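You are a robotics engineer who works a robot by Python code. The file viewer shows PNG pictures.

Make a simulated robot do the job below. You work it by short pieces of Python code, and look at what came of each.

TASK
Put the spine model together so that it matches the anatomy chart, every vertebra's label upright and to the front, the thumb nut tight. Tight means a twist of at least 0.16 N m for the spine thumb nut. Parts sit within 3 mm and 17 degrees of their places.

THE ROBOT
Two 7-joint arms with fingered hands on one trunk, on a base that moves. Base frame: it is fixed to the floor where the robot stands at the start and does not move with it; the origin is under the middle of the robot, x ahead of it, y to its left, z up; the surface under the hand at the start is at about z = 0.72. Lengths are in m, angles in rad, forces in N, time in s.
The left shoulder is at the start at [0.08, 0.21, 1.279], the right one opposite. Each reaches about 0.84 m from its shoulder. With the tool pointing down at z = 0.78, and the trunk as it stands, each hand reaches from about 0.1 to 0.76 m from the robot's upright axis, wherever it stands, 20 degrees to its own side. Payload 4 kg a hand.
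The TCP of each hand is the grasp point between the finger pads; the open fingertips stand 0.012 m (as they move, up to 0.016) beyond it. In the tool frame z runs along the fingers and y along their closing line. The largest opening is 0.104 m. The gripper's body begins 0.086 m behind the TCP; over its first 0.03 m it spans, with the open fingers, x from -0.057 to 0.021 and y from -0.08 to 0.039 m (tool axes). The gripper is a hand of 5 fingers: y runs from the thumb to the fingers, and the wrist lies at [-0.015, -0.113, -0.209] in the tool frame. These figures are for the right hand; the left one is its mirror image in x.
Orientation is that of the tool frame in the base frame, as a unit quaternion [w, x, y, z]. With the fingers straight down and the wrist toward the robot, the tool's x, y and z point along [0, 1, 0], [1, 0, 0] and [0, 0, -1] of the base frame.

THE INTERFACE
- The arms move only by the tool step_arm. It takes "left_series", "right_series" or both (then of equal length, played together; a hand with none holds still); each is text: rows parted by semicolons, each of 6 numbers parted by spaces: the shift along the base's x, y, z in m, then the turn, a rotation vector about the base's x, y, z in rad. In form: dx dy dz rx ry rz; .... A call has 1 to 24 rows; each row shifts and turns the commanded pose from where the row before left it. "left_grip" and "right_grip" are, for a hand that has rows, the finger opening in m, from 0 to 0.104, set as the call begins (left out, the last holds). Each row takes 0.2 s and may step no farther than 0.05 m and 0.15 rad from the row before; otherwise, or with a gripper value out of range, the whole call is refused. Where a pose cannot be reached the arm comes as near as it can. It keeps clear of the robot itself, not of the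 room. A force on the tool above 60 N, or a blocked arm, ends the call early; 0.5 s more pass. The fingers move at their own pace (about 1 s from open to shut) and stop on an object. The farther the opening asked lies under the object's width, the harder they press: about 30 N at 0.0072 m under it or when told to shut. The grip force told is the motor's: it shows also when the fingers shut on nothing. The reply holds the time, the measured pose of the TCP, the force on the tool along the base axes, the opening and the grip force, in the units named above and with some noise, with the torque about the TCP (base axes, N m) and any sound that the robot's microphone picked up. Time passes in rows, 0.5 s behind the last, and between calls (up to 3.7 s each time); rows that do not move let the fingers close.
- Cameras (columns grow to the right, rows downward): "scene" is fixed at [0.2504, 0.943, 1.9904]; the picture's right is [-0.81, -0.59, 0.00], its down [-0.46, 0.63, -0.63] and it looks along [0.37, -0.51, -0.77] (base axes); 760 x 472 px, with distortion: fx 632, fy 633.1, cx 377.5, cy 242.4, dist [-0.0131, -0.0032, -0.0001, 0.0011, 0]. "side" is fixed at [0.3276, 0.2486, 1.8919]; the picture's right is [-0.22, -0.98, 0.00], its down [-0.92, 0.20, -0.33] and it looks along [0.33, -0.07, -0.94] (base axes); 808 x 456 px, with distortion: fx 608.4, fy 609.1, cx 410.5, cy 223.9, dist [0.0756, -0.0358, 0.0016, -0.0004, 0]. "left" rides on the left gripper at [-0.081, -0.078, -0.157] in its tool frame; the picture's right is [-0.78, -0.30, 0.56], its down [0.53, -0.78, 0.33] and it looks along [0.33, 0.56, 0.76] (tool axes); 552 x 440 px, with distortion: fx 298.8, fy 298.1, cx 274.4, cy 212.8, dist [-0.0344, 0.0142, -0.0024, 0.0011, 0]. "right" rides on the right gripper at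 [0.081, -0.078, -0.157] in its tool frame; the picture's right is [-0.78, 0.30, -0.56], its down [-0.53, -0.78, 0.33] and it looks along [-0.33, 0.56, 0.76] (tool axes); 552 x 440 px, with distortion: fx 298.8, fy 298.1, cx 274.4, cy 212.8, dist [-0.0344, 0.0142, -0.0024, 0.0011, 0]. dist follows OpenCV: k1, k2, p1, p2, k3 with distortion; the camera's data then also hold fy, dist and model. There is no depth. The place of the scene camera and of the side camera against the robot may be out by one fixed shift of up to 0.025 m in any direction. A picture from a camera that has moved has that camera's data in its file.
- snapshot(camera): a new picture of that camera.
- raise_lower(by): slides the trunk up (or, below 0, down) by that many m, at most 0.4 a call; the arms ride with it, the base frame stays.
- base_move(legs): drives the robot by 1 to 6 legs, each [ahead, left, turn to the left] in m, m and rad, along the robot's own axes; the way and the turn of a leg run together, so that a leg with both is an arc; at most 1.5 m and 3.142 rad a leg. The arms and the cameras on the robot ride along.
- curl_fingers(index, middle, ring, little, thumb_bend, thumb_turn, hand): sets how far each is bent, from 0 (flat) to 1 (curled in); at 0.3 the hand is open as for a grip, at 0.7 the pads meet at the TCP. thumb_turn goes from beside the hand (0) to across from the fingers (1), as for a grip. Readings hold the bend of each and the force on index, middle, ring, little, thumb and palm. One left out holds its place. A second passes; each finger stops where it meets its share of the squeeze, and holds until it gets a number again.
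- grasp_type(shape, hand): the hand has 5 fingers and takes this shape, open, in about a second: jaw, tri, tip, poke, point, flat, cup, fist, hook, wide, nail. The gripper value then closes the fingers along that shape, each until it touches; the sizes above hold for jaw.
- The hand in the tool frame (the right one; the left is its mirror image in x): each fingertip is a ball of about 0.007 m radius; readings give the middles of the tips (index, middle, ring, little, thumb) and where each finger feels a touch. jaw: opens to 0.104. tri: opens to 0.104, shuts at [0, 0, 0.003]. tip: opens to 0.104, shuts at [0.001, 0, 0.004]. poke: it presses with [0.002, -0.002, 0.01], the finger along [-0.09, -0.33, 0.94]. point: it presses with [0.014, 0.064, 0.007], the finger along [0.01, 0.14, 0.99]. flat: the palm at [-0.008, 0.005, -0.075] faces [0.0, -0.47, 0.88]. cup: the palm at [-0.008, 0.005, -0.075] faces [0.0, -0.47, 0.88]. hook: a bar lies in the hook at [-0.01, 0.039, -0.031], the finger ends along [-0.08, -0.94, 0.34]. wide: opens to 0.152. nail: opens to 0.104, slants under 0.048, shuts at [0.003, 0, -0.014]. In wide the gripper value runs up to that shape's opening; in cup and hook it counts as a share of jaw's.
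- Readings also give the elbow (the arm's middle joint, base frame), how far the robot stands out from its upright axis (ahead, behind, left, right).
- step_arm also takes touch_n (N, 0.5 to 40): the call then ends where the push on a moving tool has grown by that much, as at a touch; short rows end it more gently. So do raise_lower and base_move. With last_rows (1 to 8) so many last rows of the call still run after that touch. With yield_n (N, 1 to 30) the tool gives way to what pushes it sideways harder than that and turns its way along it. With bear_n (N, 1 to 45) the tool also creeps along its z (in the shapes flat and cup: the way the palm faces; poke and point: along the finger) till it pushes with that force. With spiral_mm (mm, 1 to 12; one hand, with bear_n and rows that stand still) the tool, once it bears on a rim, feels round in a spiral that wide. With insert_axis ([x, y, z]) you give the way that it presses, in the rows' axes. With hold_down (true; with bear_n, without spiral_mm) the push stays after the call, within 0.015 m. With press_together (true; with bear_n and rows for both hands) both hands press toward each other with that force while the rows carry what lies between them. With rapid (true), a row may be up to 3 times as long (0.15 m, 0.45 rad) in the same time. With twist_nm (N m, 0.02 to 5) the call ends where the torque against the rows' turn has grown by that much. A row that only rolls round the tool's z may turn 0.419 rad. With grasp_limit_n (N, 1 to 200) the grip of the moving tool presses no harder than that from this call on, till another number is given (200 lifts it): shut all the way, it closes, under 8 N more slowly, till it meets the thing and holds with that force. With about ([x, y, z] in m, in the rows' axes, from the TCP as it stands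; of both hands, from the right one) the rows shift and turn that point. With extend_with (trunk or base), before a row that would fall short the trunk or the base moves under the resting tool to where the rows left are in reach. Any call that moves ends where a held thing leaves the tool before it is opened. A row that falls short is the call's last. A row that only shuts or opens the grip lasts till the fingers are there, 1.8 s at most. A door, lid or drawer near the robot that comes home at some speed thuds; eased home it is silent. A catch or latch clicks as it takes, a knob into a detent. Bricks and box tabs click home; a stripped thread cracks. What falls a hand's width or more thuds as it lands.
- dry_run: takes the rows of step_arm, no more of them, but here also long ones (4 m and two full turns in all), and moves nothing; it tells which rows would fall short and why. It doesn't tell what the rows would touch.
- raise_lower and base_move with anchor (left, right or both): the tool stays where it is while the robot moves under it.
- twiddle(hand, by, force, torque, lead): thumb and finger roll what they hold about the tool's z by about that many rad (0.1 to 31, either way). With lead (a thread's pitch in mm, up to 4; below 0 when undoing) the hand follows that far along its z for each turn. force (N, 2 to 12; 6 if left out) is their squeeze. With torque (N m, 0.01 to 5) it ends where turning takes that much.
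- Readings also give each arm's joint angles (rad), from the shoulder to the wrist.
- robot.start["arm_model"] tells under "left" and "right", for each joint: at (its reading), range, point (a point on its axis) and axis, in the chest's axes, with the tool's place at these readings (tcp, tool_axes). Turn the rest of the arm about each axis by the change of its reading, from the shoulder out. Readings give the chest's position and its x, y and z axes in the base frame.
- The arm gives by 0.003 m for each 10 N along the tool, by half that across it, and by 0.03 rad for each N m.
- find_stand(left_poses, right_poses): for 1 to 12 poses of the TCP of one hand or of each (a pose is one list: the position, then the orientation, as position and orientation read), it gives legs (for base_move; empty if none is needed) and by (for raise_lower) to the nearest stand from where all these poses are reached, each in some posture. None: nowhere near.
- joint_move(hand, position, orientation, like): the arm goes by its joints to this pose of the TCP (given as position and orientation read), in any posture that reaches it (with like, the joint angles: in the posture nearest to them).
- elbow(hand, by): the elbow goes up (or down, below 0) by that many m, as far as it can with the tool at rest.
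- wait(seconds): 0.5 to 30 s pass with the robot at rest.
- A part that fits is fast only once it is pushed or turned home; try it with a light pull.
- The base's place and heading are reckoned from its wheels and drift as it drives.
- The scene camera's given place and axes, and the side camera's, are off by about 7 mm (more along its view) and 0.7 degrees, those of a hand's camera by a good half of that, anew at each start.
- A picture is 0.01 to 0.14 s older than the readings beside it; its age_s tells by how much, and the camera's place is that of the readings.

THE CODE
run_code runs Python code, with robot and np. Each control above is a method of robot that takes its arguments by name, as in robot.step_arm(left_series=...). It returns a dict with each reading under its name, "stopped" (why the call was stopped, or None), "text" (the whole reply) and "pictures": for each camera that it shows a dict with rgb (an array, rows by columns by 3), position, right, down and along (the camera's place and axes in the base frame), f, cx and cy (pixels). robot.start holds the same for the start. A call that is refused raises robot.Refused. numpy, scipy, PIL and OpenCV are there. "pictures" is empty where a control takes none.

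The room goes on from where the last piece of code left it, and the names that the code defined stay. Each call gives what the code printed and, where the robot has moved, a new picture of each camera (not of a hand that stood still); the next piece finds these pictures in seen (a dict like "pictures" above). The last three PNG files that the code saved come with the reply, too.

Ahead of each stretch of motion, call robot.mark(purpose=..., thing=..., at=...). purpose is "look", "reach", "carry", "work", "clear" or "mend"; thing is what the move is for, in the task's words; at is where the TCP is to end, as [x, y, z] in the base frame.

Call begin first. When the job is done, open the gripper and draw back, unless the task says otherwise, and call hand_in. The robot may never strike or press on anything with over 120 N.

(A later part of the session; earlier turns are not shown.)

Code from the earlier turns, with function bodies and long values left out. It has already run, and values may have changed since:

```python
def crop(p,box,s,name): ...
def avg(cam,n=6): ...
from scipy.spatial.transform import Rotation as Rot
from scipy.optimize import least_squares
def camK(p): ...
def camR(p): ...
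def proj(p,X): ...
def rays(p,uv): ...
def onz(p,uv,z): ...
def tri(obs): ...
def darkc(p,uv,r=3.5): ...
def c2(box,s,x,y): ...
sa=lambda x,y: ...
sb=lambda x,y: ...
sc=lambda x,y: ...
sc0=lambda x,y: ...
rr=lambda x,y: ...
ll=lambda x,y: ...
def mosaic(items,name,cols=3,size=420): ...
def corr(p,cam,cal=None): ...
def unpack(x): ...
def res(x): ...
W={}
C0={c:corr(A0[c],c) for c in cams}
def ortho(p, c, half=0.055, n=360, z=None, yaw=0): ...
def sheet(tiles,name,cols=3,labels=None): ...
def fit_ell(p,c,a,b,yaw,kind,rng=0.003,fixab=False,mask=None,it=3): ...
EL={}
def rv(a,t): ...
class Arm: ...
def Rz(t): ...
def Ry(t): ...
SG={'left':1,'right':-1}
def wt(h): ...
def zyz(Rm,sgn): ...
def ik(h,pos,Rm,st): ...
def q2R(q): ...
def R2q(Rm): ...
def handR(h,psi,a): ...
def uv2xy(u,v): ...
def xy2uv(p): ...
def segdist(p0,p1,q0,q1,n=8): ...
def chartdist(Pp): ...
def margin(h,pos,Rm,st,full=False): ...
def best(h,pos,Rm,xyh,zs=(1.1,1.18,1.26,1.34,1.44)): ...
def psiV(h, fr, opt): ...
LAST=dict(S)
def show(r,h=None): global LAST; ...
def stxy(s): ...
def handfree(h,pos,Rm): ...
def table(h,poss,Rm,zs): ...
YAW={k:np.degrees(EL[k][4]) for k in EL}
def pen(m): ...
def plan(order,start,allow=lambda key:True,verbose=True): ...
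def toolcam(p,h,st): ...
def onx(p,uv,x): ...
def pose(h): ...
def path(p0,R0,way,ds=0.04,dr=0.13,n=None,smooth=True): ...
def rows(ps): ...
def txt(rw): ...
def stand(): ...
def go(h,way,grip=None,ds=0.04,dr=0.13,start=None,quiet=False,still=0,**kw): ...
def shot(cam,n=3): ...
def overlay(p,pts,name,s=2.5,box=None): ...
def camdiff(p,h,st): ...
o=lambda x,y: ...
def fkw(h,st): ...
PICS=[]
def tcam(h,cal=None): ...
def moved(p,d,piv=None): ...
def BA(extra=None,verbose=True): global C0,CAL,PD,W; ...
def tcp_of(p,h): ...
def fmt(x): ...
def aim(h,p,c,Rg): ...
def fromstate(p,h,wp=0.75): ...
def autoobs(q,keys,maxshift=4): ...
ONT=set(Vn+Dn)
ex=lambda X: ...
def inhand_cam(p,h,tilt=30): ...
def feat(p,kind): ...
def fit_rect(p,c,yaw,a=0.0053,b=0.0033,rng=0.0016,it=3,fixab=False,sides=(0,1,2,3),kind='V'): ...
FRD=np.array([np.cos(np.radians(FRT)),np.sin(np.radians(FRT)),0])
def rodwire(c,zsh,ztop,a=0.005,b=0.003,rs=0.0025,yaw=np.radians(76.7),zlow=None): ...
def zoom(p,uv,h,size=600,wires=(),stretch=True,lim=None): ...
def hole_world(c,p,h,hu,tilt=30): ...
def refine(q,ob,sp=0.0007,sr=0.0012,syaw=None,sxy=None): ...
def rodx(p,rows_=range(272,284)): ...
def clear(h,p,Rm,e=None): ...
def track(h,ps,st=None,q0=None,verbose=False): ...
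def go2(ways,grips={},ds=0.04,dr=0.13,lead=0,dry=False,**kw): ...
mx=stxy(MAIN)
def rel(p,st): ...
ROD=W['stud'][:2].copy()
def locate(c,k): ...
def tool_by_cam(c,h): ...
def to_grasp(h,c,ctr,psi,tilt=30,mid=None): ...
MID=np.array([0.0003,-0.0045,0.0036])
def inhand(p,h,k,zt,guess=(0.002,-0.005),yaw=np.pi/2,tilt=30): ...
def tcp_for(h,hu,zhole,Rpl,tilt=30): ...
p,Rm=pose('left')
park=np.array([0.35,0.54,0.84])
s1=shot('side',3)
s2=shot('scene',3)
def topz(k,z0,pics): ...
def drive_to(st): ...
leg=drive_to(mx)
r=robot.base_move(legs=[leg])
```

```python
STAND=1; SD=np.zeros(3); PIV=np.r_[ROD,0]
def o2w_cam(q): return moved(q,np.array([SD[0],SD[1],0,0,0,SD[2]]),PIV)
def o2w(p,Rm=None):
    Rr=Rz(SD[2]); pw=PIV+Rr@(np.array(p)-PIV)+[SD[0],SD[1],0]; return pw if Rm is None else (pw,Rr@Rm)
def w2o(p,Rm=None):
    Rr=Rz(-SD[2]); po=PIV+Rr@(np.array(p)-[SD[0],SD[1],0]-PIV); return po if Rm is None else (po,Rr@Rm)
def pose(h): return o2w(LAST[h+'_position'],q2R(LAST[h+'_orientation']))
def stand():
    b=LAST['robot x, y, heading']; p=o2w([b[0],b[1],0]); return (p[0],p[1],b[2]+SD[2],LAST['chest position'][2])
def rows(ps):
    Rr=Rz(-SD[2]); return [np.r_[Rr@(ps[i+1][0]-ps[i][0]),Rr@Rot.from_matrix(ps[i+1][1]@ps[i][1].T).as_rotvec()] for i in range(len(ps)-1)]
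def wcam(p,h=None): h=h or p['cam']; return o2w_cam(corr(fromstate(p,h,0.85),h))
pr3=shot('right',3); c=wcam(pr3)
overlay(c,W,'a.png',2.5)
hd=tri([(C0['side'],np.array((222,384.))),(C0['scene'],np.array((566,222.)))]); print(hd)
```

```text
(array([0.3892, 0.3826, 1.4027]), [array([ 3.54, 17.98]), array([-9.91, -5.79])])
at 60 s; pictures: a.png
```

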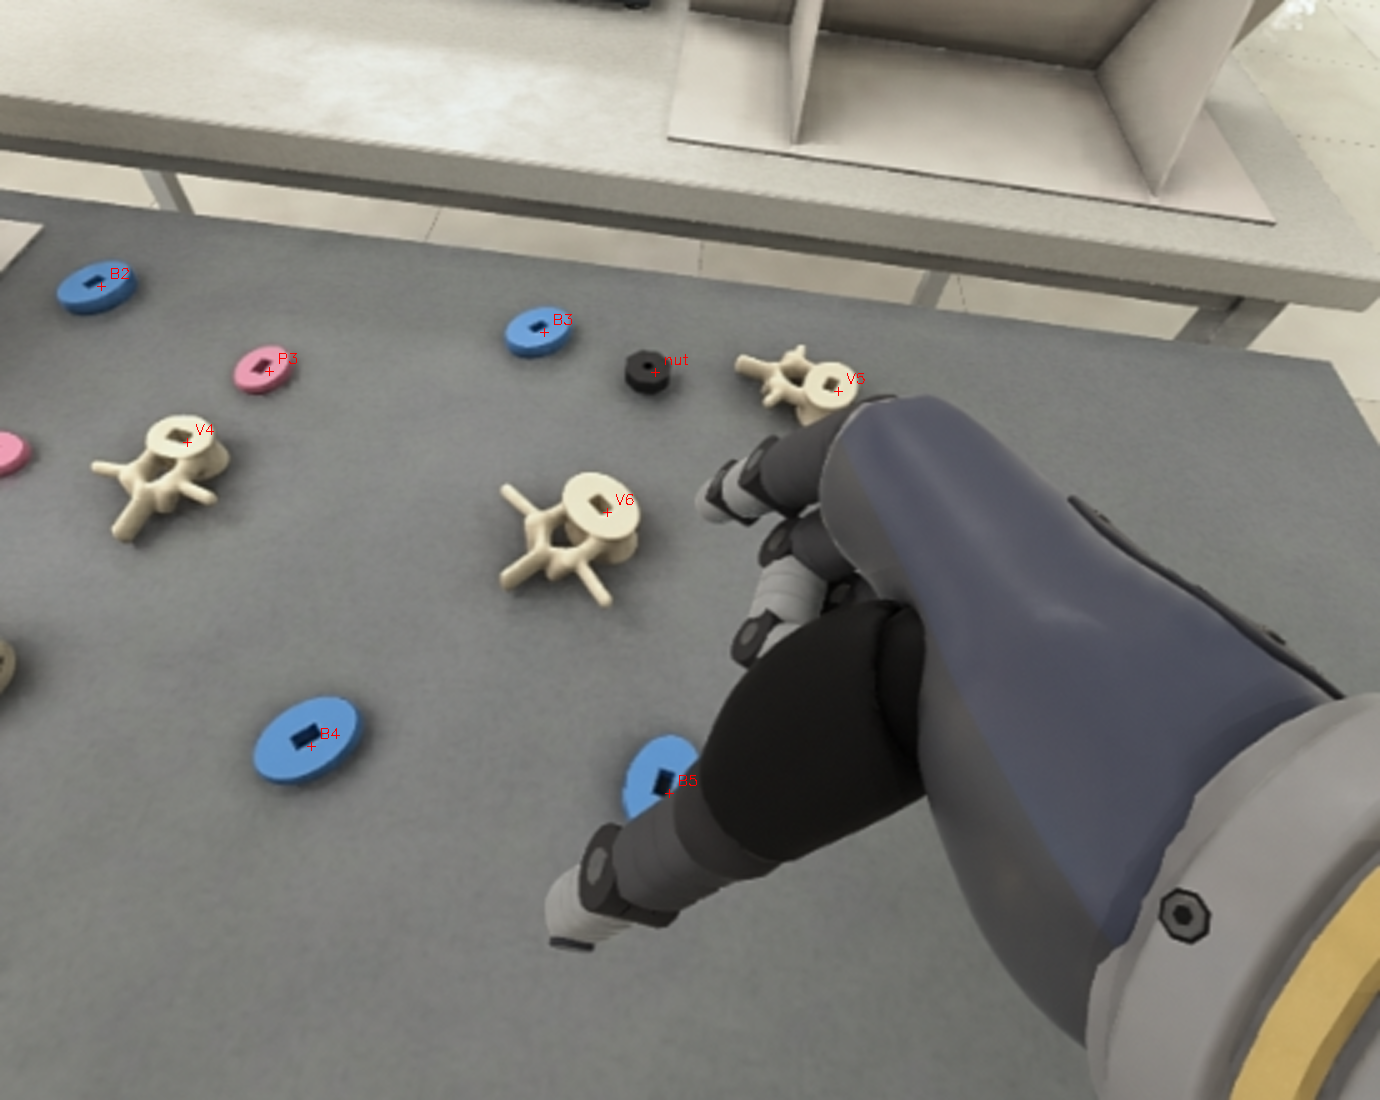

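```python
def findobs(c,keys,coarse=8):
    ob=autoobs(c,keys,coarse)
    c2_,d=refine(c,ob,sxy=0.01,syaw=0.02); ob=autoobs(c2_,keys,2.5); c2_,d=refine(c,ob,sxy=0.01,syaw=0.02)
    return {k:v for k,v in ob.items() if np.linalg.norm(proj(c2_,W[k])[0]-v[0])<1.2}
def addpic(p,ob=None,coarse=4,extra={}):
    h=p['cam']; c=wcam(p); ob=findobs(c,ONT,coarse) if ob is None else ob; ob.update(extra)
    PICS.append(dict(p=fromstate(p,h,0.85),cam=h,obs=ob,stand=STAND)); return ob
def locstand():
    global SD
    Ps=[P_ for P_ in PICS if P_['stand']==STAND and P_['obs']][-12:]; Cs=[corr(P_['p'],P_['cam']) for P_ in Ps]
    def cm(x,i): return moved(moved(Cs[i],x[3+6*i:9+6*i]),np.array([x[0],x[1],0,0,0,x[2]]),PIV)
    def rs(x):
        r=[x[:3]/[0.03,0.03,0.05]]
        for i,P_ in enumerate(Ps):
            ks=list(P_['obs']); r+=[((proj(cm(x,i),[W[k] for k in ks])-np.array([P_['obs'][k][0] for k in ks]))/np.array([P_['obs'][k][1] for k in ks])[:,None]).ravel(),x[3+6*i:6+6*i]/0.0008,x[6+6*i:9+6*i]/0.0015]
        return np.concatenate(r)
    s=least_squares(rs,np.r_[SD,np.zeros(6*len(Ps))],loss='soft_l1',f_scale=2,x_scale=1e-3); SD=s.x[:3].copy()
    for i,P_ in enumerate(Ps): P_['c']=cm(s.x,i)
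    print('drift',SD,'last pic',s.x[-6:],list(Ps[-1]['obs']),'rms %.2f'%np.sqrt(np.mean(s.fun**2))); return Ps[-1]['c']
addpic(pr3,coarse=8); c=locstand()
Rg=handR('right',YAW['B5'],30); ctr=W['B5']; st=stand(); print(st)
ps=path(*pose('right'),[(np.r_[ctr[:2],0.733],Rg)]); print(track('right',ps[1:]))
q0=track('right',ps[1:])[1]
for zc in(1.36,1.40,1.44):
  for psi in(76.7,-13.3):
    Rpl=handR('right',psi,30); p0=np.r_[ctr[:2],0.733+zc-st[3]]
    way=[([0.64,0.15,1.15],None),(np.r_[ROD+[-0.012,-0.05],1.146],Rpl),(np.r_[ROD,1.14],Rpl)]
    ps=path(p0,Rg,way); print(zc,psi,len(ps),track('right',ps[1:],(*st[:3],zc),q0))
```

```text
drift [-0.001  -0.0027 -0.0056] last pic [-0.     -0.     -0.0004 -0.001   0.0006 -0.    ] ['P3', 'B2', 'V5', 'B3', 'V6', 'V4', 'B4'] rms 0.55
(np.float64(0.2724725650678215), np.float64(0.31907397622264577), np.float64(-0.22159522292443437), 1.1451)
('margin 0.17 jump 0.09', array([ 0.63,  0.45,  0.57,  1.25,  0.57, -1.59, -0.73]), 'rod,chart,table', array([0.433, 0.384, 0.011]))
1.36 76.7 19 ('margin 0.01 jump 0.19', array([-0.23,  1.09, -0.81,  1.05,  1.48, -1.53, -0.33]), 'rod,chart,table', array([0.018, 0.235, 0.244]))
1.36 -13.3 19 ('margin 0.23 jump 0.27', array([-1.11,  0.52,  0.14,  1.83, -0.34, -1.57,  1.01]), 'rod,chart,table', array([0.032, 0.254, 0.244]))
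1.4 76.7 18 ('margin 0.01 jump 0.20', array([-0.25,  1.  , -0.76,  1.02,  1.39, -1.52, -0.41]), 'rod,chart,table', array([0.018, 0.235, 0.282]))
1.4 -13.3 18 ('margin 0.28 jump 0.69', array([-1.38,  0.46,  0.48,  1.8 , -0.41, -1.4 ,  0.95]), 'rod,chart,table', array([0.032, 0.254, 0.282]))
1.44 76.7 18 ('margin 0.02 jump 0.16', array([-0.43,  0.86, -0.36,  0.97,  1.07, -1.61, -0.54]), 'rod,chart,table', array([0.018, 0.235, 0.318]))
1.44 -13.3 18 ('margin 0.34 jump 0.64', array([-1.  ,  0.33,  0.  ,  1.75, -0.31, -1.33,  1.14]), 'rod,chart,table', array([0.032, 0.254, 0.318]))
at 60 s; pictures: none, as the robot has not moved
```

```python
def psi_of(Rm): return np.degrees(np.arctan2(Rm[1,1],Rm[0,1]))
def swing(h,p0,psi0,p1,psi1,bulge=(0,0,0),n=8,tilt=30,tilt1=None,zexp=1.0,pexp=1.0):
    "waypoints along which the wrist runs nearly straight while the hand turns from psi0 to psi1 (deg, not wrapped)"
    tilt1=tilt if tilt1 is None else tilt1
    w0=np.array(p0)+handR(h,psi0,tilt)@wt(h); w1=np.array(p1)+handR(h,psi1,tilt1)@wt(h); out=[]
    for s in np.linspace(0,1,n+1)[1:]:
        sp=s**pexp; Rm=handR(h,psi0+(psi1-psi0)*sp,tilt+(tilt1-tilt)*sp); w=w0+(w1-w0)*s+np.array(bulge)*4*s*(1-s); w[2]=w0[2]+(w1[2]-w0[2])*(1-(1-s)**zexp)+bulge[2]*4*s*(1-s)
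        out.append((w-Rm@wt(h),Rm))
    return out
def dry(h,ps,n=22):
    idx=np.unique(np.round(np.linspace(0,len(ps)-1,min(n,len(ps)))).astype(int)); t=robot.dry_run(**{h+'_series':txt(rows([ps[i] for i in idx]))})['text']
    return '\n'.join(l for l in t.split('\n') if 'fingertips' not in l)
zc=1.42; dz=zc-st[3]
for bul in[(0,0,0),(0.05,-0.02,0),(0.08,-0.03,0)]:
    way=swing('right',np.r_[ctr[:2],0.733+dz],YAW['B5'],np.r_[ROD+[-0.008,-0.035],1.143],76.7,bul)
    ps=path(np.r_[ctr[:2],0.733+dz],Rg,way); print(bul,len(ps),track('right',ps[1:],(*st[:3],zc),q0))
    print(dry('right',[pose('right')]+[(p-[0,0,dz],Rm) for p,Rm in ps]))
```

```text
(0, 0, 0) 18 ('margin 0.19 jump 0.18', array([-0.43,  0.81, -0.19,  1.11,  0.97, -1.78, -0.53]), 'rod,chart,table', array([0.017, 0.215, 0.292]))
every row is in reach
(0.05, -0.02, 0) 18 ('margin 0.12 jump 0.12', array([-0.59,  0.8 ,  0.09,  1.11,  0.78, -1.86, -0.61]), 'rod,chart,table', array([0.017, 0.171, 0.292]))
every row is in reach
(0.08, -0.03, 0) 18 ('margin 0.09 jump 0.12', array([-0.69,  0.82,  0.28,  1.11,  0.64, -1.91, -0.66]), 'rod,chart,table', array([0.017, 0.145, 0.292]))
every row is in reach
at 60 s; pictures: scene, side
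```

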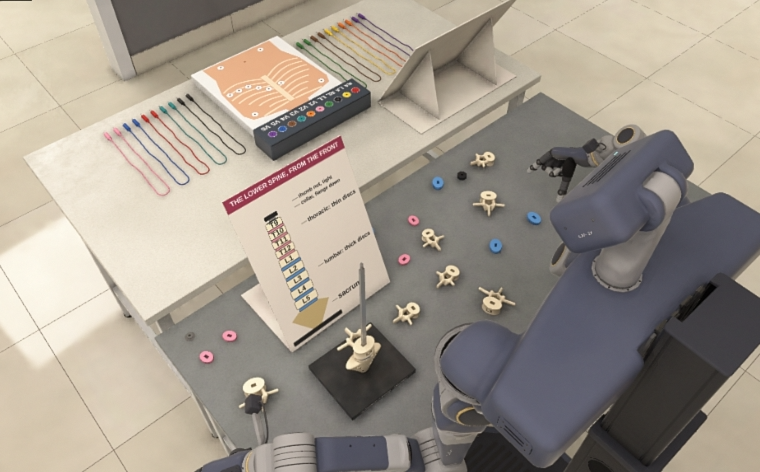

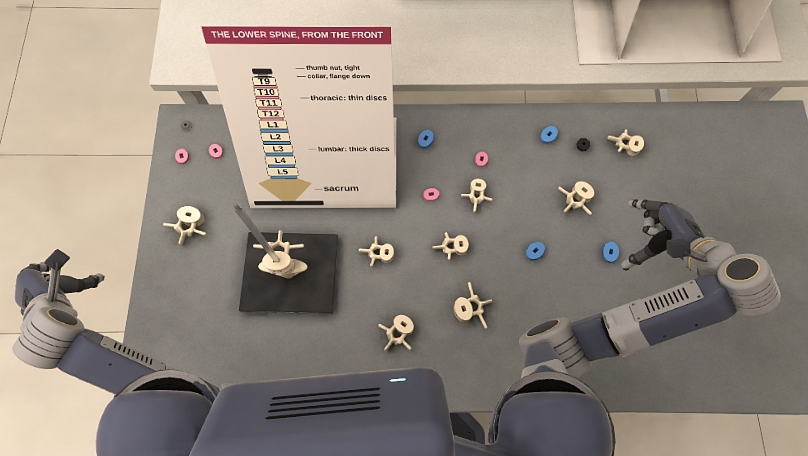

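```python
def tcp_at(h,ctr,psi,tilt=30): Rg=handR(h,psi,tilt); return np.array(ctr)-Rg@(MID*[SG[h],1,1]),Rg
tg,Rg=tcp_at('right',[*W['B5'][:2],0.7304],YAW['B5'])
r=go('right',[(tg+[0,0,0.06],Rg),(tg+[0,0,0.02],Rg)],grip=0.062,ds=0.035,still=1)
ph=shot('right',3); addpic(ph); c=locstand(); x,x2=locate(c,'B5'); print(r['right_fingertips'])
sheet([zoom(ph,(268,280),70)],'a.png',1)
```

```text
t 61.0 stopped: None | base [0.2741, 0.3197, -0.216] chest z 1.1451
  right [0.6027, -0.2179, 0.7546] [-0.139, 0.813, 0.522, 0.217] F [-0.1, -0.7, 0.4] T [0.0, 0.01, 0.02] w 0.0627 g 0.0 ff [0.1, 0.1, 0.0, 0.0, 0.1, 0.0] q [0.634, 0.482, 0.541, 1.285, 0.565, -1.63, -0.684]
drift [-0.0002 -0.0029 -0.0063] last pic [ 0.0003 -0.0001  0.0002 -0.0027  0.     -0.0006] ['P3', 'B5', 'V5', 'B3', 'V6', 'B4'] rms 0.62
B5 hole (0.5908 -0.2188) 10.8 x 6.8 yaw -25.2 | ell (0.5902 -0.2184) 42.9 x 31.1 yaw -26.3 map [ 0.591  -0.2187  0.7282]
[[0.0001, 0.0372, 0.0047], [-0.0092, -0.0041, -0.0468], [-0.0249, -0.0069, -0.0554], [-0.0358, -0.0083, -0.0607], [-0.0001, -0.0384, 0.0032]]
at 61 s; pictures: scene, right, side, a.png
```

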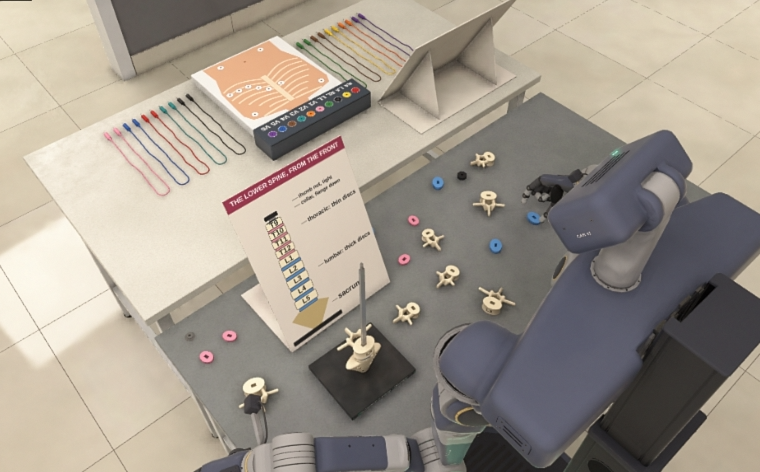

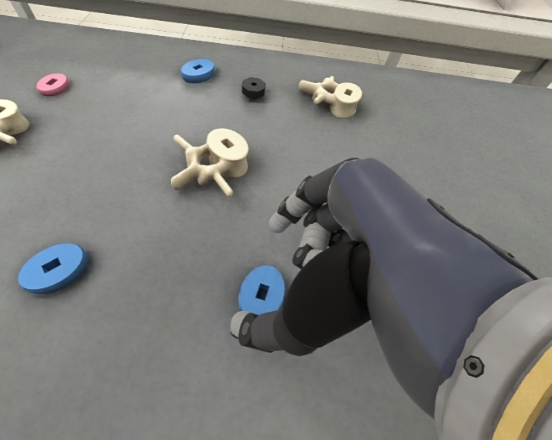

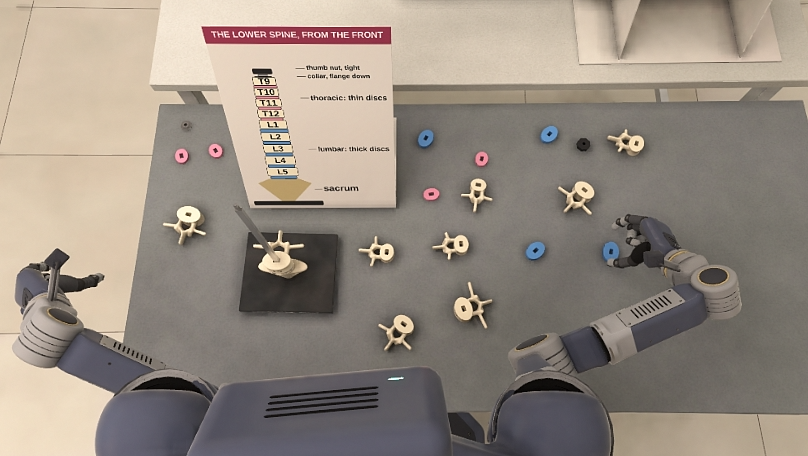

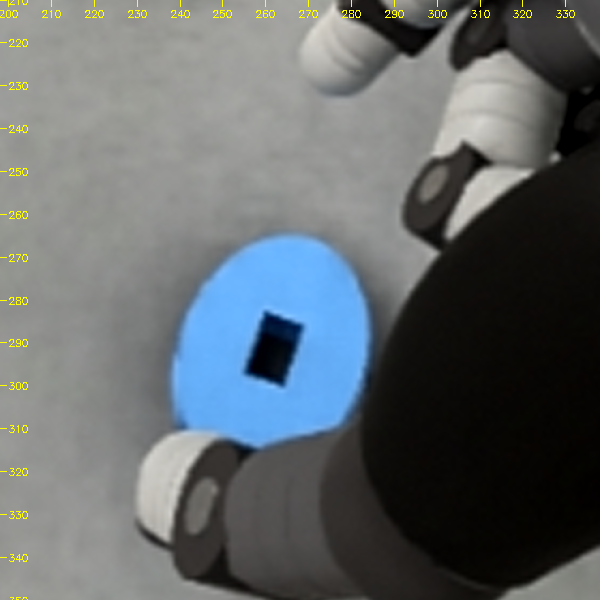

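```python
def down_touch(h,tg,Rg,over=0.004,back=0.0005,tn=2.0,ds=0.004):
    p0,R0=pose(h); way=[(np.r_[tg[:2],(p0[2]+tg[2])/2],Rg),(tg+[0,0,-over],Rg)]
    rw=rows(path(p0,R0,way,ds))+[np.array([0,0,back,0,0,0])]
    r=robot.step_arm(**{h+'_series':txt(rw)},touch_n=tn,last_rows=1); show(r,h); return r
def close(h,n,rows_=1):
    r=robot.step_arm(**{h+'_series':'; '.join(['0 0 0 0 0 0']*rows_),h+'_grip':0.0},grasp_limit_n=n); show(r,h); return r
tg,Rg=to_grasp('right',c,[x[0],x[1],0.7304],-25.3); print(tg,pose('right')[0])
r=down_touch('right',tg,Rg)
pi_=shot('right',2); inhand(pi_,'right','B5',0.7284-r['right_position'][2],guess=(-0.002,-0.005))
```

```text
[ 0.5941 -0.2214  0.7334] [ 0.5985 -0.2203  0.7546]
t 63.1 stopped: stopped in row 8 (right hand): the force on the tool changed by as much as was asked; the commanded pose now lies on the row's line, as far along as the tool got | base [0.2741, 0.3197, -0.216] chest z 1.145
  right [0.5972, -0.2205, 0.7326] [-0.141, 0.814, 0.519, 0.219] F [0.3, -0.8, 0.8] T [0.02, 0.04, 0.03] w 0.0638 g 0.1 ff [0.0, 0.0, 0.0, 0.0, 1.2, 0.1] q [0.649, 0.461, 0.548, 1.232, 0.576, -1.588, -0.737]
   right_touch [None, None, None, None, [-0.0058, -0.0418, 0.0106]]
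in hand: hole (-0.0021 -0.0039) 6.8 x 6.7 yaw 90.2 | ell (-0.0023 -0.0021) 41.9 x 30.9 yaw 88.6 (42.0 x 31.0)
at 63 s; pictures: scene, right, side
```

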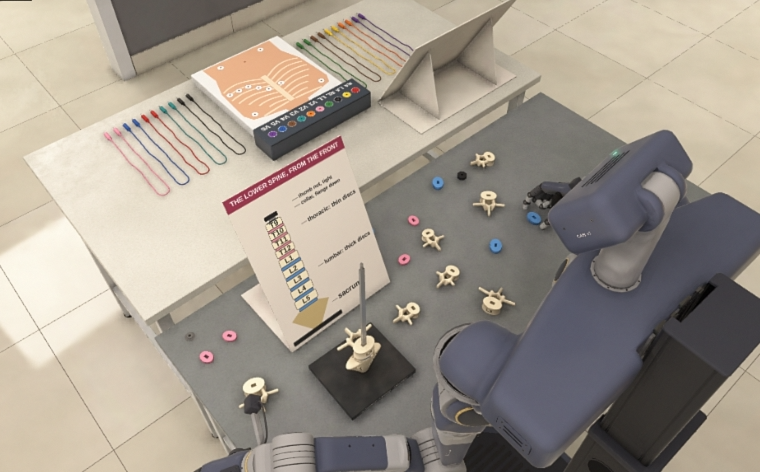

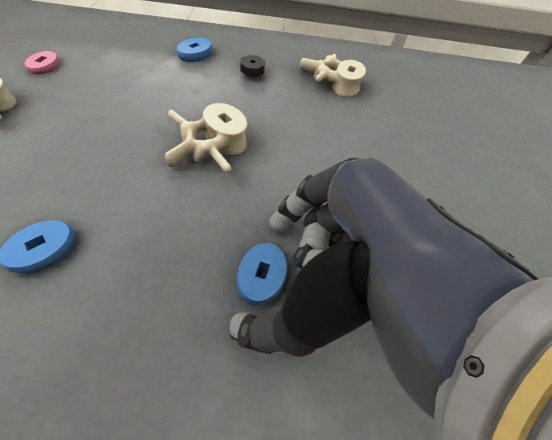

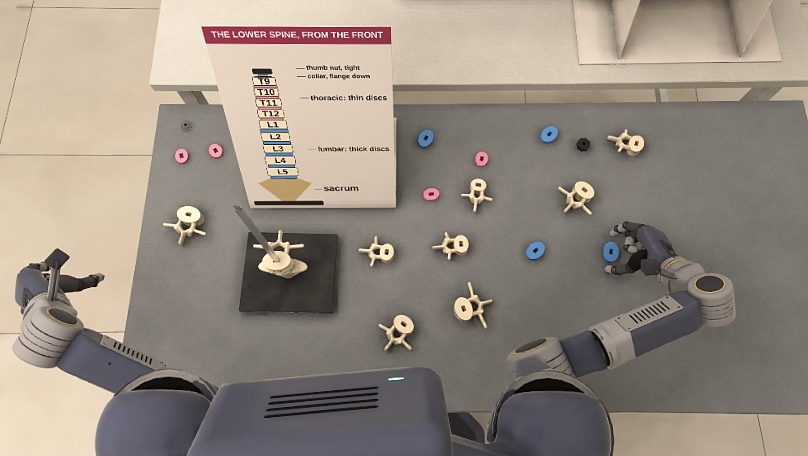

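```python
def inhand(p,h,k,zt,guess=None,yaw=np.pi/2,tilt=30,quiet=False):
    q,Ru=inhand_cam(p,h,tilt); a,b=EL[k][2],EL[k][3]; hs=(0.0058,0.0038) if k[0]=='V' else (0.0053,0.0033)
    guess=guess or (0.002*SG[h],-0.004)
    if k[0]=='V': c=onz(q,darkc(q,proj(q,[guess[0],guess[1],zt])[0],12),zt)[0]
    else:
        x2,e2,n=fit_ell(q,[guess[0],guess[1],zt],a,b,yaw,k[0],0.005,fixab=True,it=4); c=np.r_[x2[:2],zt]
    x,e=fit_rect(q,c,yaw,*hs,kind=k[0],rng=0.0016); x2,e2,n=fit_ell(q,[c[0],c[1],zt],a,b,yaw,k[0],0.002)
    if not quiet: print('in hand: hole',fmt(x),'| ell',fmt(x2),'(%.1f x %.1f)'%(a*2000,b*2000))
    return x,x2
r=close('right',12,4); print(r['right_fingertips'])
zt=0.7284-0.7328
pj=shot('right',2); x,x2=inhand(pj,'right','B5',zt)
sheet([zoom(pj,(265,275),50)],'a.png',1)
```

```text
t 64.6 stopped: None | base [0.2741, 0.3197, -0.216] chest z 1.145
  right [0.5974, -0.2205, 0.7329] [-0.14, 0.814, 0.52, 0.22] F [0.7, -0.7, 1.5] T [-0.01, 0.05, 0.01] w 0.037 g 8.5 ff [4.6, 0.0, 0.0, 0.0, 6.3, 0.0] q [0.649, 0.459, 0.55, 1.234, 0.576, -1.588, -0.737]
   right_touch [[-0.0011, 0.017, 0.0039], None, None, None, [-0.0008, -0.0285, 0.0051]]
[[0.0006, 0.0216, 0.0038], [-0.0086, -0.0044, -0.0479], [-0.0248, -0.0072, -0.0557], [-0.0362, -0.0077, -0.062], [0.0001, -0.0328, 0.0039]]
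in hand: hole (-0.0018 -0.0052) 10.9 x 6.8 yaw 90.6 | ell (-0.0020 -0.0055) 42.1 x 30.9 yaw 87.7 (42.0 x 31.0)
at 65 s; pictures: scene, right, side, a.png
```

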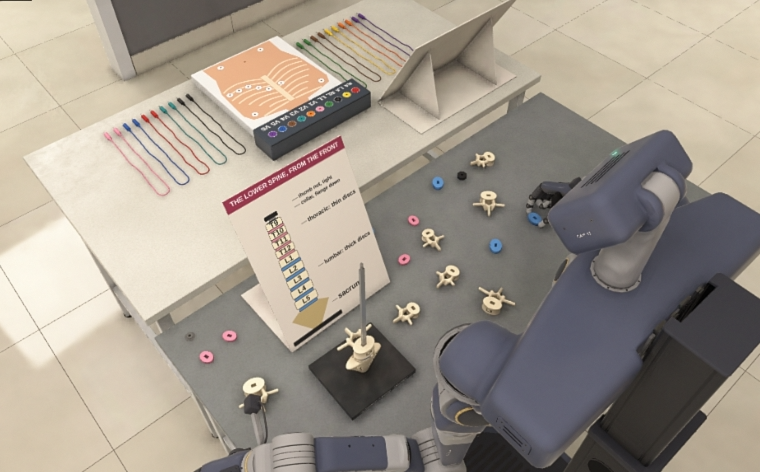

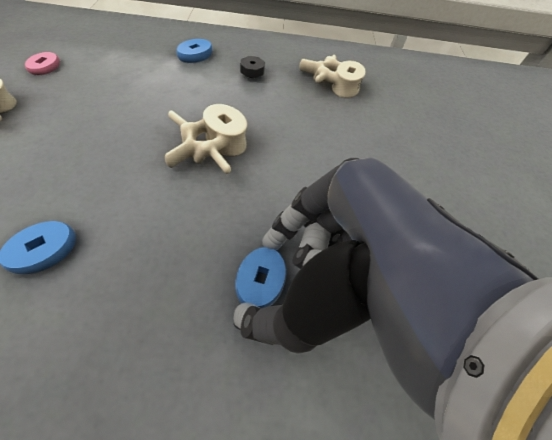

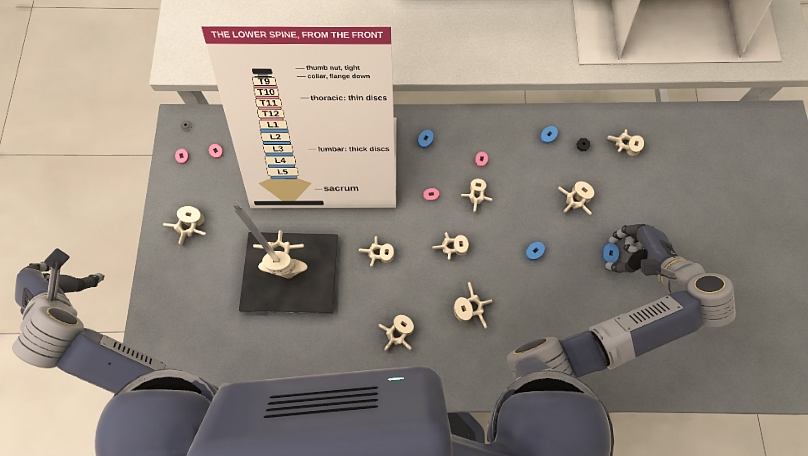

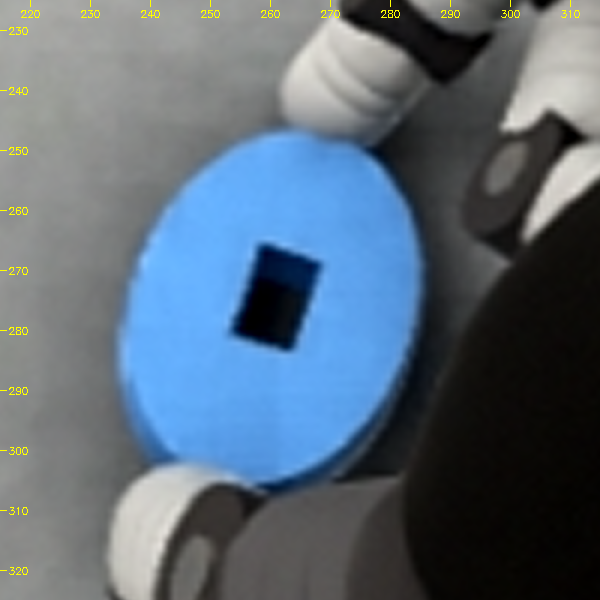

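```python
ONT.discard('B5'); hu=np.array([x[0],x[1],zt]); Rpl=handR('right',76.7,30); TIP=1.125
hover=tcp_for('right',hu,TIP+0.008+0.007,Rpl); print(hover)
robot.mark(purpose='carry',thing='thick blue disc',at=[hover[0],hover[1],0.862])
r=robot.raise_lower(by=0.275); show(r,'right')
p,Rm=pose('right')
if r['right_width']>0.03:
    way=swing('right',p,psi_of(Rm),hover-FRD*0.028,76.7,zexp=1.6); ps=path(p,Rm,way); print(track('right',ps[1:]))
    r=go('right',way,ds=0.045,still=2); print(r['right_elbow'])
    pk=shot('right',4); ob=addpic(pk); c=locstand(); x,x2=inhand(pk,'right','B5',zt)
    wr=rodwire(ROD,1.1066,1.1216,0.0045,0.0025,zlow=0.85); uv=proj(c,W['shoulder'])[0]
    sheet([zoom(c,uv,18),zoom(c,uv,18,wires=wr)],'a.png',2)
```

```text
[0.6798 0.4217 1.1444]
t 68.2 stopped: None | base [0.2741, 0.3197, -0.216] chest z 1.4209
  right [0.5963, -0.2197, 1.0057] [-0.14, 0.814, 0.52, 0.22] F [0.7, 0.0, 0.1] T [0.0, 0.0, 0.0] w 0.0382 g 5.6 ff [5.1, 0.0, 0.1, 0.0, 5.1, 0.0] q [0.649, 0.459, 0.55, 1.229, 0.576, -1.585, -0.742]
   right_touch [[-0.0015, 0.0165, 0.0029], None, None, None, [0.0, -0.0259, 0.0034]]
('margin 0.24 jump 0.22', array([-0.47,  0.97, -0.25,  0.83,  1.02, -1.66, -0.6 ]), 'rod,chart,table', array([0.038, 0.205, 0.293]))
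t 72.9 stopped: None | base [0.2741, 0.3197, -0.216] chest z 1.42
  right [0.7068, 0.4157, 1.1435] [-0.257, 0.112, 0.96, 0.029] F [0.0, -0.2, -0.2] T [-0.01, 0.01, 0.01] w 0.0362 g 5.4 ff [4.8, 0.0, 0.1, 0.0, 4.7, 0.1] q [-0.504, 0.946, -0.161, 0.873, 0.944, -1.693, -0.595]
   right_touch [[-0.0013, 0.0171, 0.0035], None, None, None, [-0.0002, -0.0264, 0.0014]]
[0.5303, 0.1615, 1.228]
drift [-0.0002 -0.0029 -0.0063] last pic [ 0.0003 -0.0001  0.0002 -0.0027  0.     -0.0006] ['P3', 'B5', 'V5', 'B3', 'V6', 'B4'] rms 0.62
in hand: hole (-0.0008 -0.0044) 11.1 x 7.1 yaw 90.6 | ell (-0.0009 -0.0046) 41.5 x 30.9 yaw 90.3 (42.0 x 31.0)
code30:13: RuntimeWarning: invalid value encountered in divide
  lo,hi=lim or (np.percentile(t,0.5),np.percentile(t,99.5)); t=(t-lo)/(hi-lo)*255
code30:14: RuntimeWarning: invalid value encountered in cast
  t=np.ascontiguousarray(np.clip(t,0,255).astype(np.uint8))
at 73 s; pictures: scene, right, left, side, a.png
```

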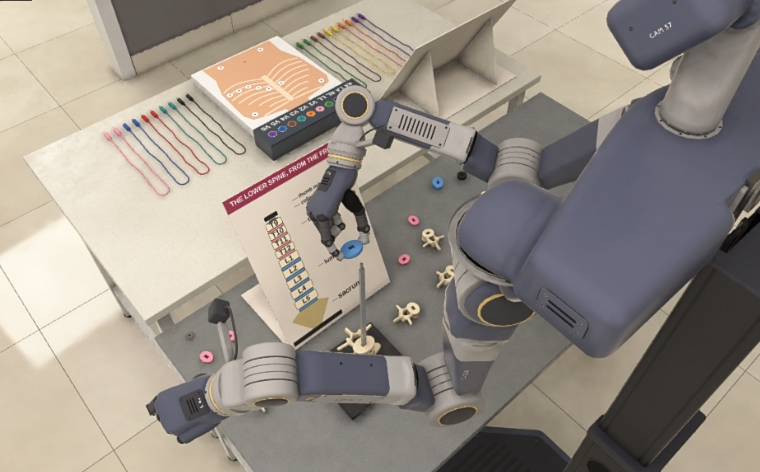

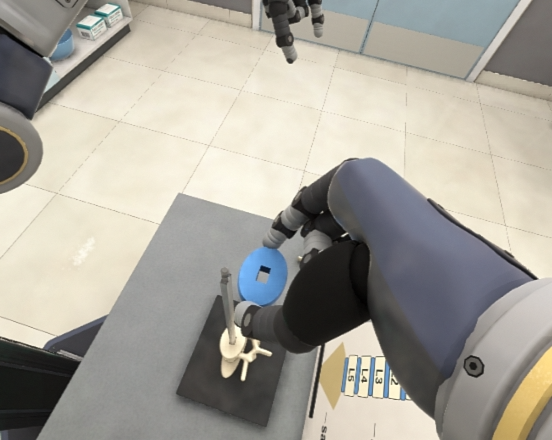

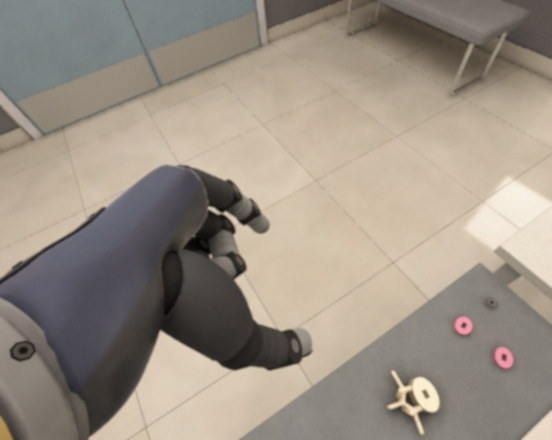

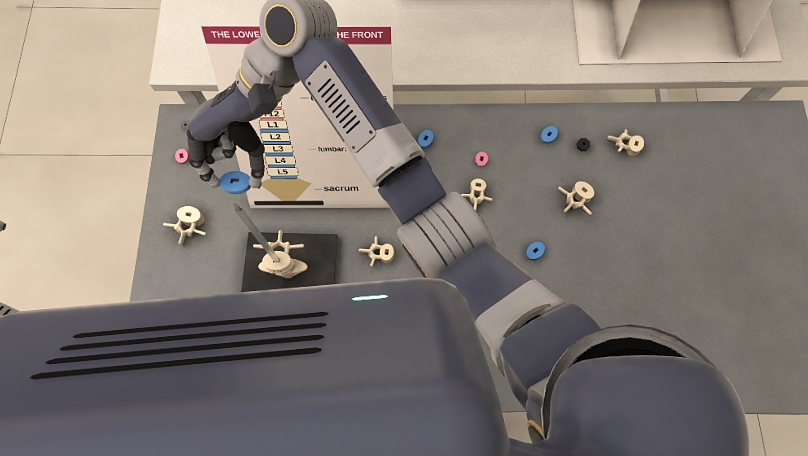

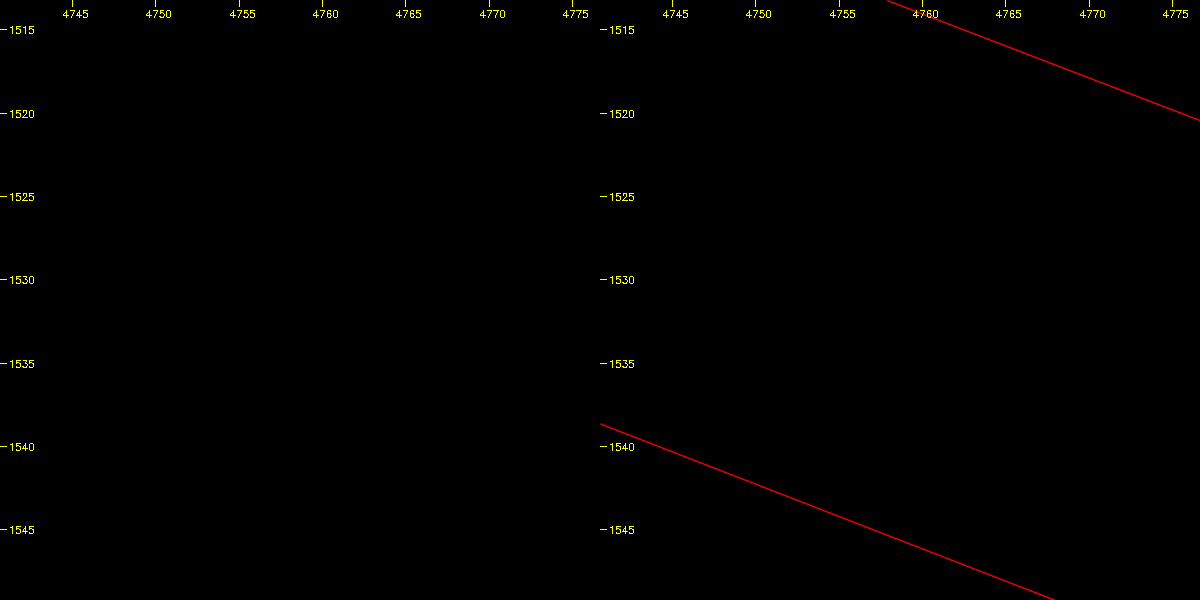

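```python
c=wcam(pk); uv=proj(c,W['shoulder'])[0]; s1=shot('side',4); s2=shot('scene',4); cs1=corr(s1,'side'); cs2=corr(s2,'scene')
hw=hole_world(c,pk,'right',[x[0],x[1],zt])[0]; print(hw)
th=np.linspace(0,2*np.pi,40)
def ellw(cc,a,b,yaw=np.radians(76.7)): return np.array(cc)+np.c_[a*np.cos(th),b*np.sin(th),0*th]@Rz(yaw).T
w2=wr+[ellw(hw,0.021,0.0155),ellw([*ROD,0.849],0.025,0.0178)]
sheet([zoom(c,uv,18),zoom(c,uv,18,wires=wr),zoom(c,(235,345),45,wires=w2),zoom(cs1,(236,193),25,wires=w2),zoom(cs2,(355,257),22,wires=w2)],'a.png',3)
```

```text
[0.7048 0.4085 1.1389]
at 73 s; pictures: a.png
```

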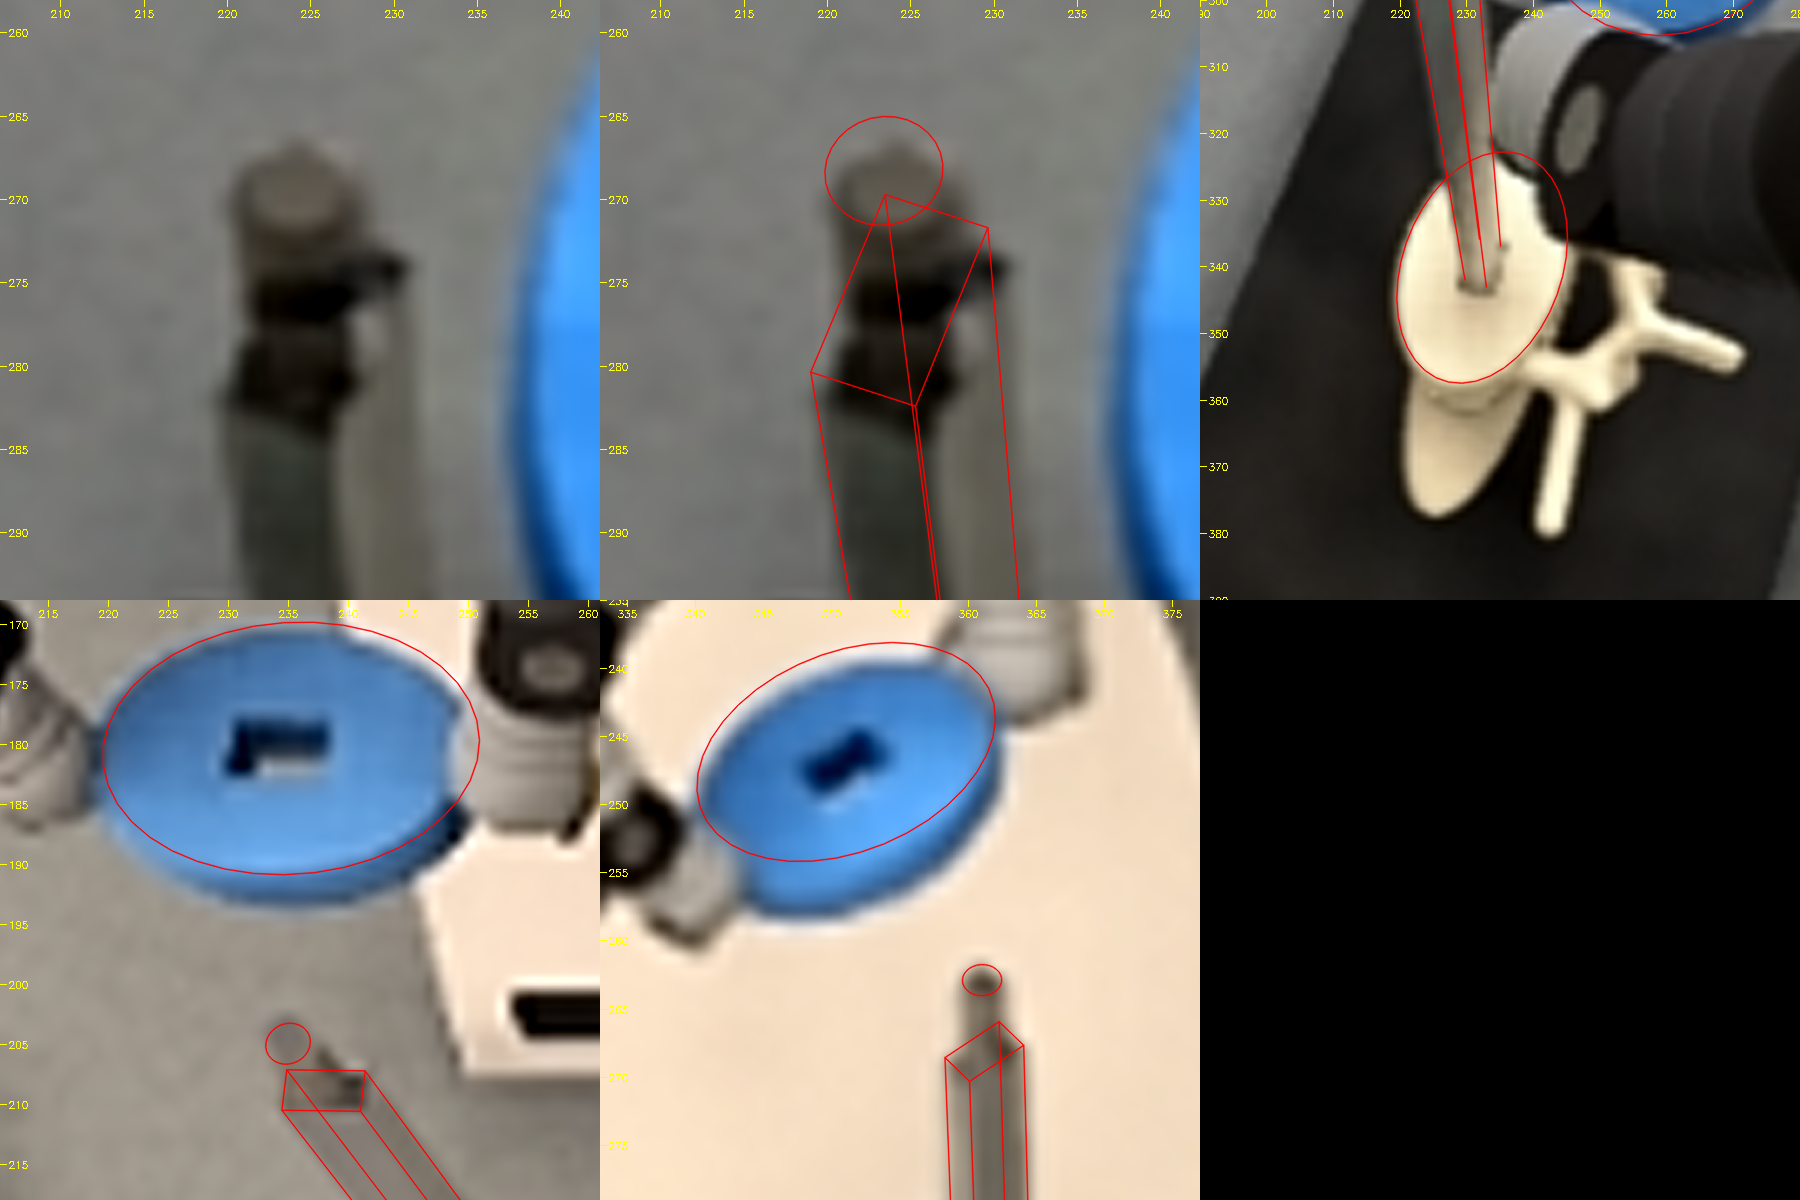

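```python
W['top1']=np.array([0.6772,0.4183,0.849])
PICS[-1]['obs']={'shoulder':(np.array([225.15,278.0]),0.3),'stud':(np.array([224.2,269.9]),0.4)}
c=locstand(); hw,Rw=hole_world(c,pk,'right',[x[0],x[1],zt]); print('hand cam',hw,np.degrees(np.arctan2(Rw[1,1],Rw[0,1])))
X,e=tri([(cs1,np.array([234.2,180.4])),(cs2,np.array([350.9,247.0]))]); print('fixed',X,e)
X,e=tri([(cs1,np.array([234.2,180.4])),(cs2,np.array([350.9,247.0])),(c,proj(inhand_cam(pk,'right')[0],[x[0],x[1],zt])[0])]); print('all',X,e)
```

```text
drift [-0.0006 -0.0025 -0.0058] last pic [-0.0003  0.0007  0.0002  0.0006  0.0002  0.    ] ['shoulder', 'stud'] rms 0.59
hand cam [0.704  0.4098 1.1392] 76.40501724745229
fixed [0.7046 0.41   1.1385] [array([0.11, 0.38]), array([-0.23, -0.2 ])]
all [0.7043 0.41   1.1388] [array([0.06, 0.48]), array([-0.12, -0.22]), array([ 0.39, -0.05])]
at 73 s; pictures: none, as the robot has not moved
```

```python
def fixed_hole(guess,kind,k,yaw=76.7,show_=False):
    "centre of the held part's top face by the two fixed cameras"
    obs=[];cs=[]
    for cam in('side','scene'):
        c_=corr(avg(cam,2),cam); n=darkc(c_,proj(c_,guess)[0],4.5 if cam=='side' else 3.5)
        x_,e,n2=fit_ell(c_,guess,EL[k][2],EL[k][3],np.radians(yaw),kind,0.0025,fixab=True); obs.append((c_,proj(c_,[x_[0],x_[1],guess[2]])[0])); cs.append(c_)
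        print('   ',cam,fmt(x_),round(e,2),n2)
    return tri(obs)[0],cs
p,Rm=pose('right'); d=np.r_[ROD-X[:2],1.1355-X[2]]
r=go('right',[(p+d,Rm)],ds=0.01,still=2)
pm=shot('right',3); c=wcam(pm); x,x2=inhand(pm,'right','B5',zt); hw=hole_world(c,pm,'right',[x[0],x[1],zt])[0]; print(hw,ROD)
s1=shot('side',3); s2=shot('scene',3); cs1=corr(s1,'side'); cs2=corr(s2,'scene')
def rectw(cc,a,b,yaw=np.radians(76.7)): return np.array(cc)+np.array([[a,b,0],[a,-b,0],[-a,-b,0],[-a,b,0],[a,b,0]])@Rz(yaw).T
w2=wr+[rectw([*ROD,hw[2]],0.0054,0.0034),ellw([*ROD,hw[2]],0.021,0.0155)]
sheet([zoom(c,(262,280),25,wires=w2),zoom(cs1,(234,203),20,wires=w2),zoom(cs2,(360,259),16,wires=w2)],'a.png',3)
```

```text
t 74.0 stopped: None | base [0.2741, 0.3197, -0.216] chest z 1.42
  right [0.6796, 0.4245, 1.1413] [-0.257, 0.112, 0.96, 0.029] F [-0.3, 0.4, 0.2] T [-0.02, 0.01, -0.01] w 0.0362 g 5.7 ff [4.7, 0.0, 0.1, 0.0, 4.7, 0.0] q [-0.529, 0.864, -0.166, 1.014, 0.939, -1.703, -0.524]
   right_touch [[-0.0006, 0.0169, 0.0038], None, None, None, [-0.0001, -0.0264, 0.0021]]
in hand: hole (-0.0008 -0.0044) 11.1 x 7.1 yaw 91.2 | ell (-0.0009 -0.0046) 41.5 x 30.9 yaw 90.4 (42.0 x 31.0)
[0.677  0.4181 1.137 ] [0.6769 0.4171]
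at 74 s; pictures: scene, right, side, a.png
```

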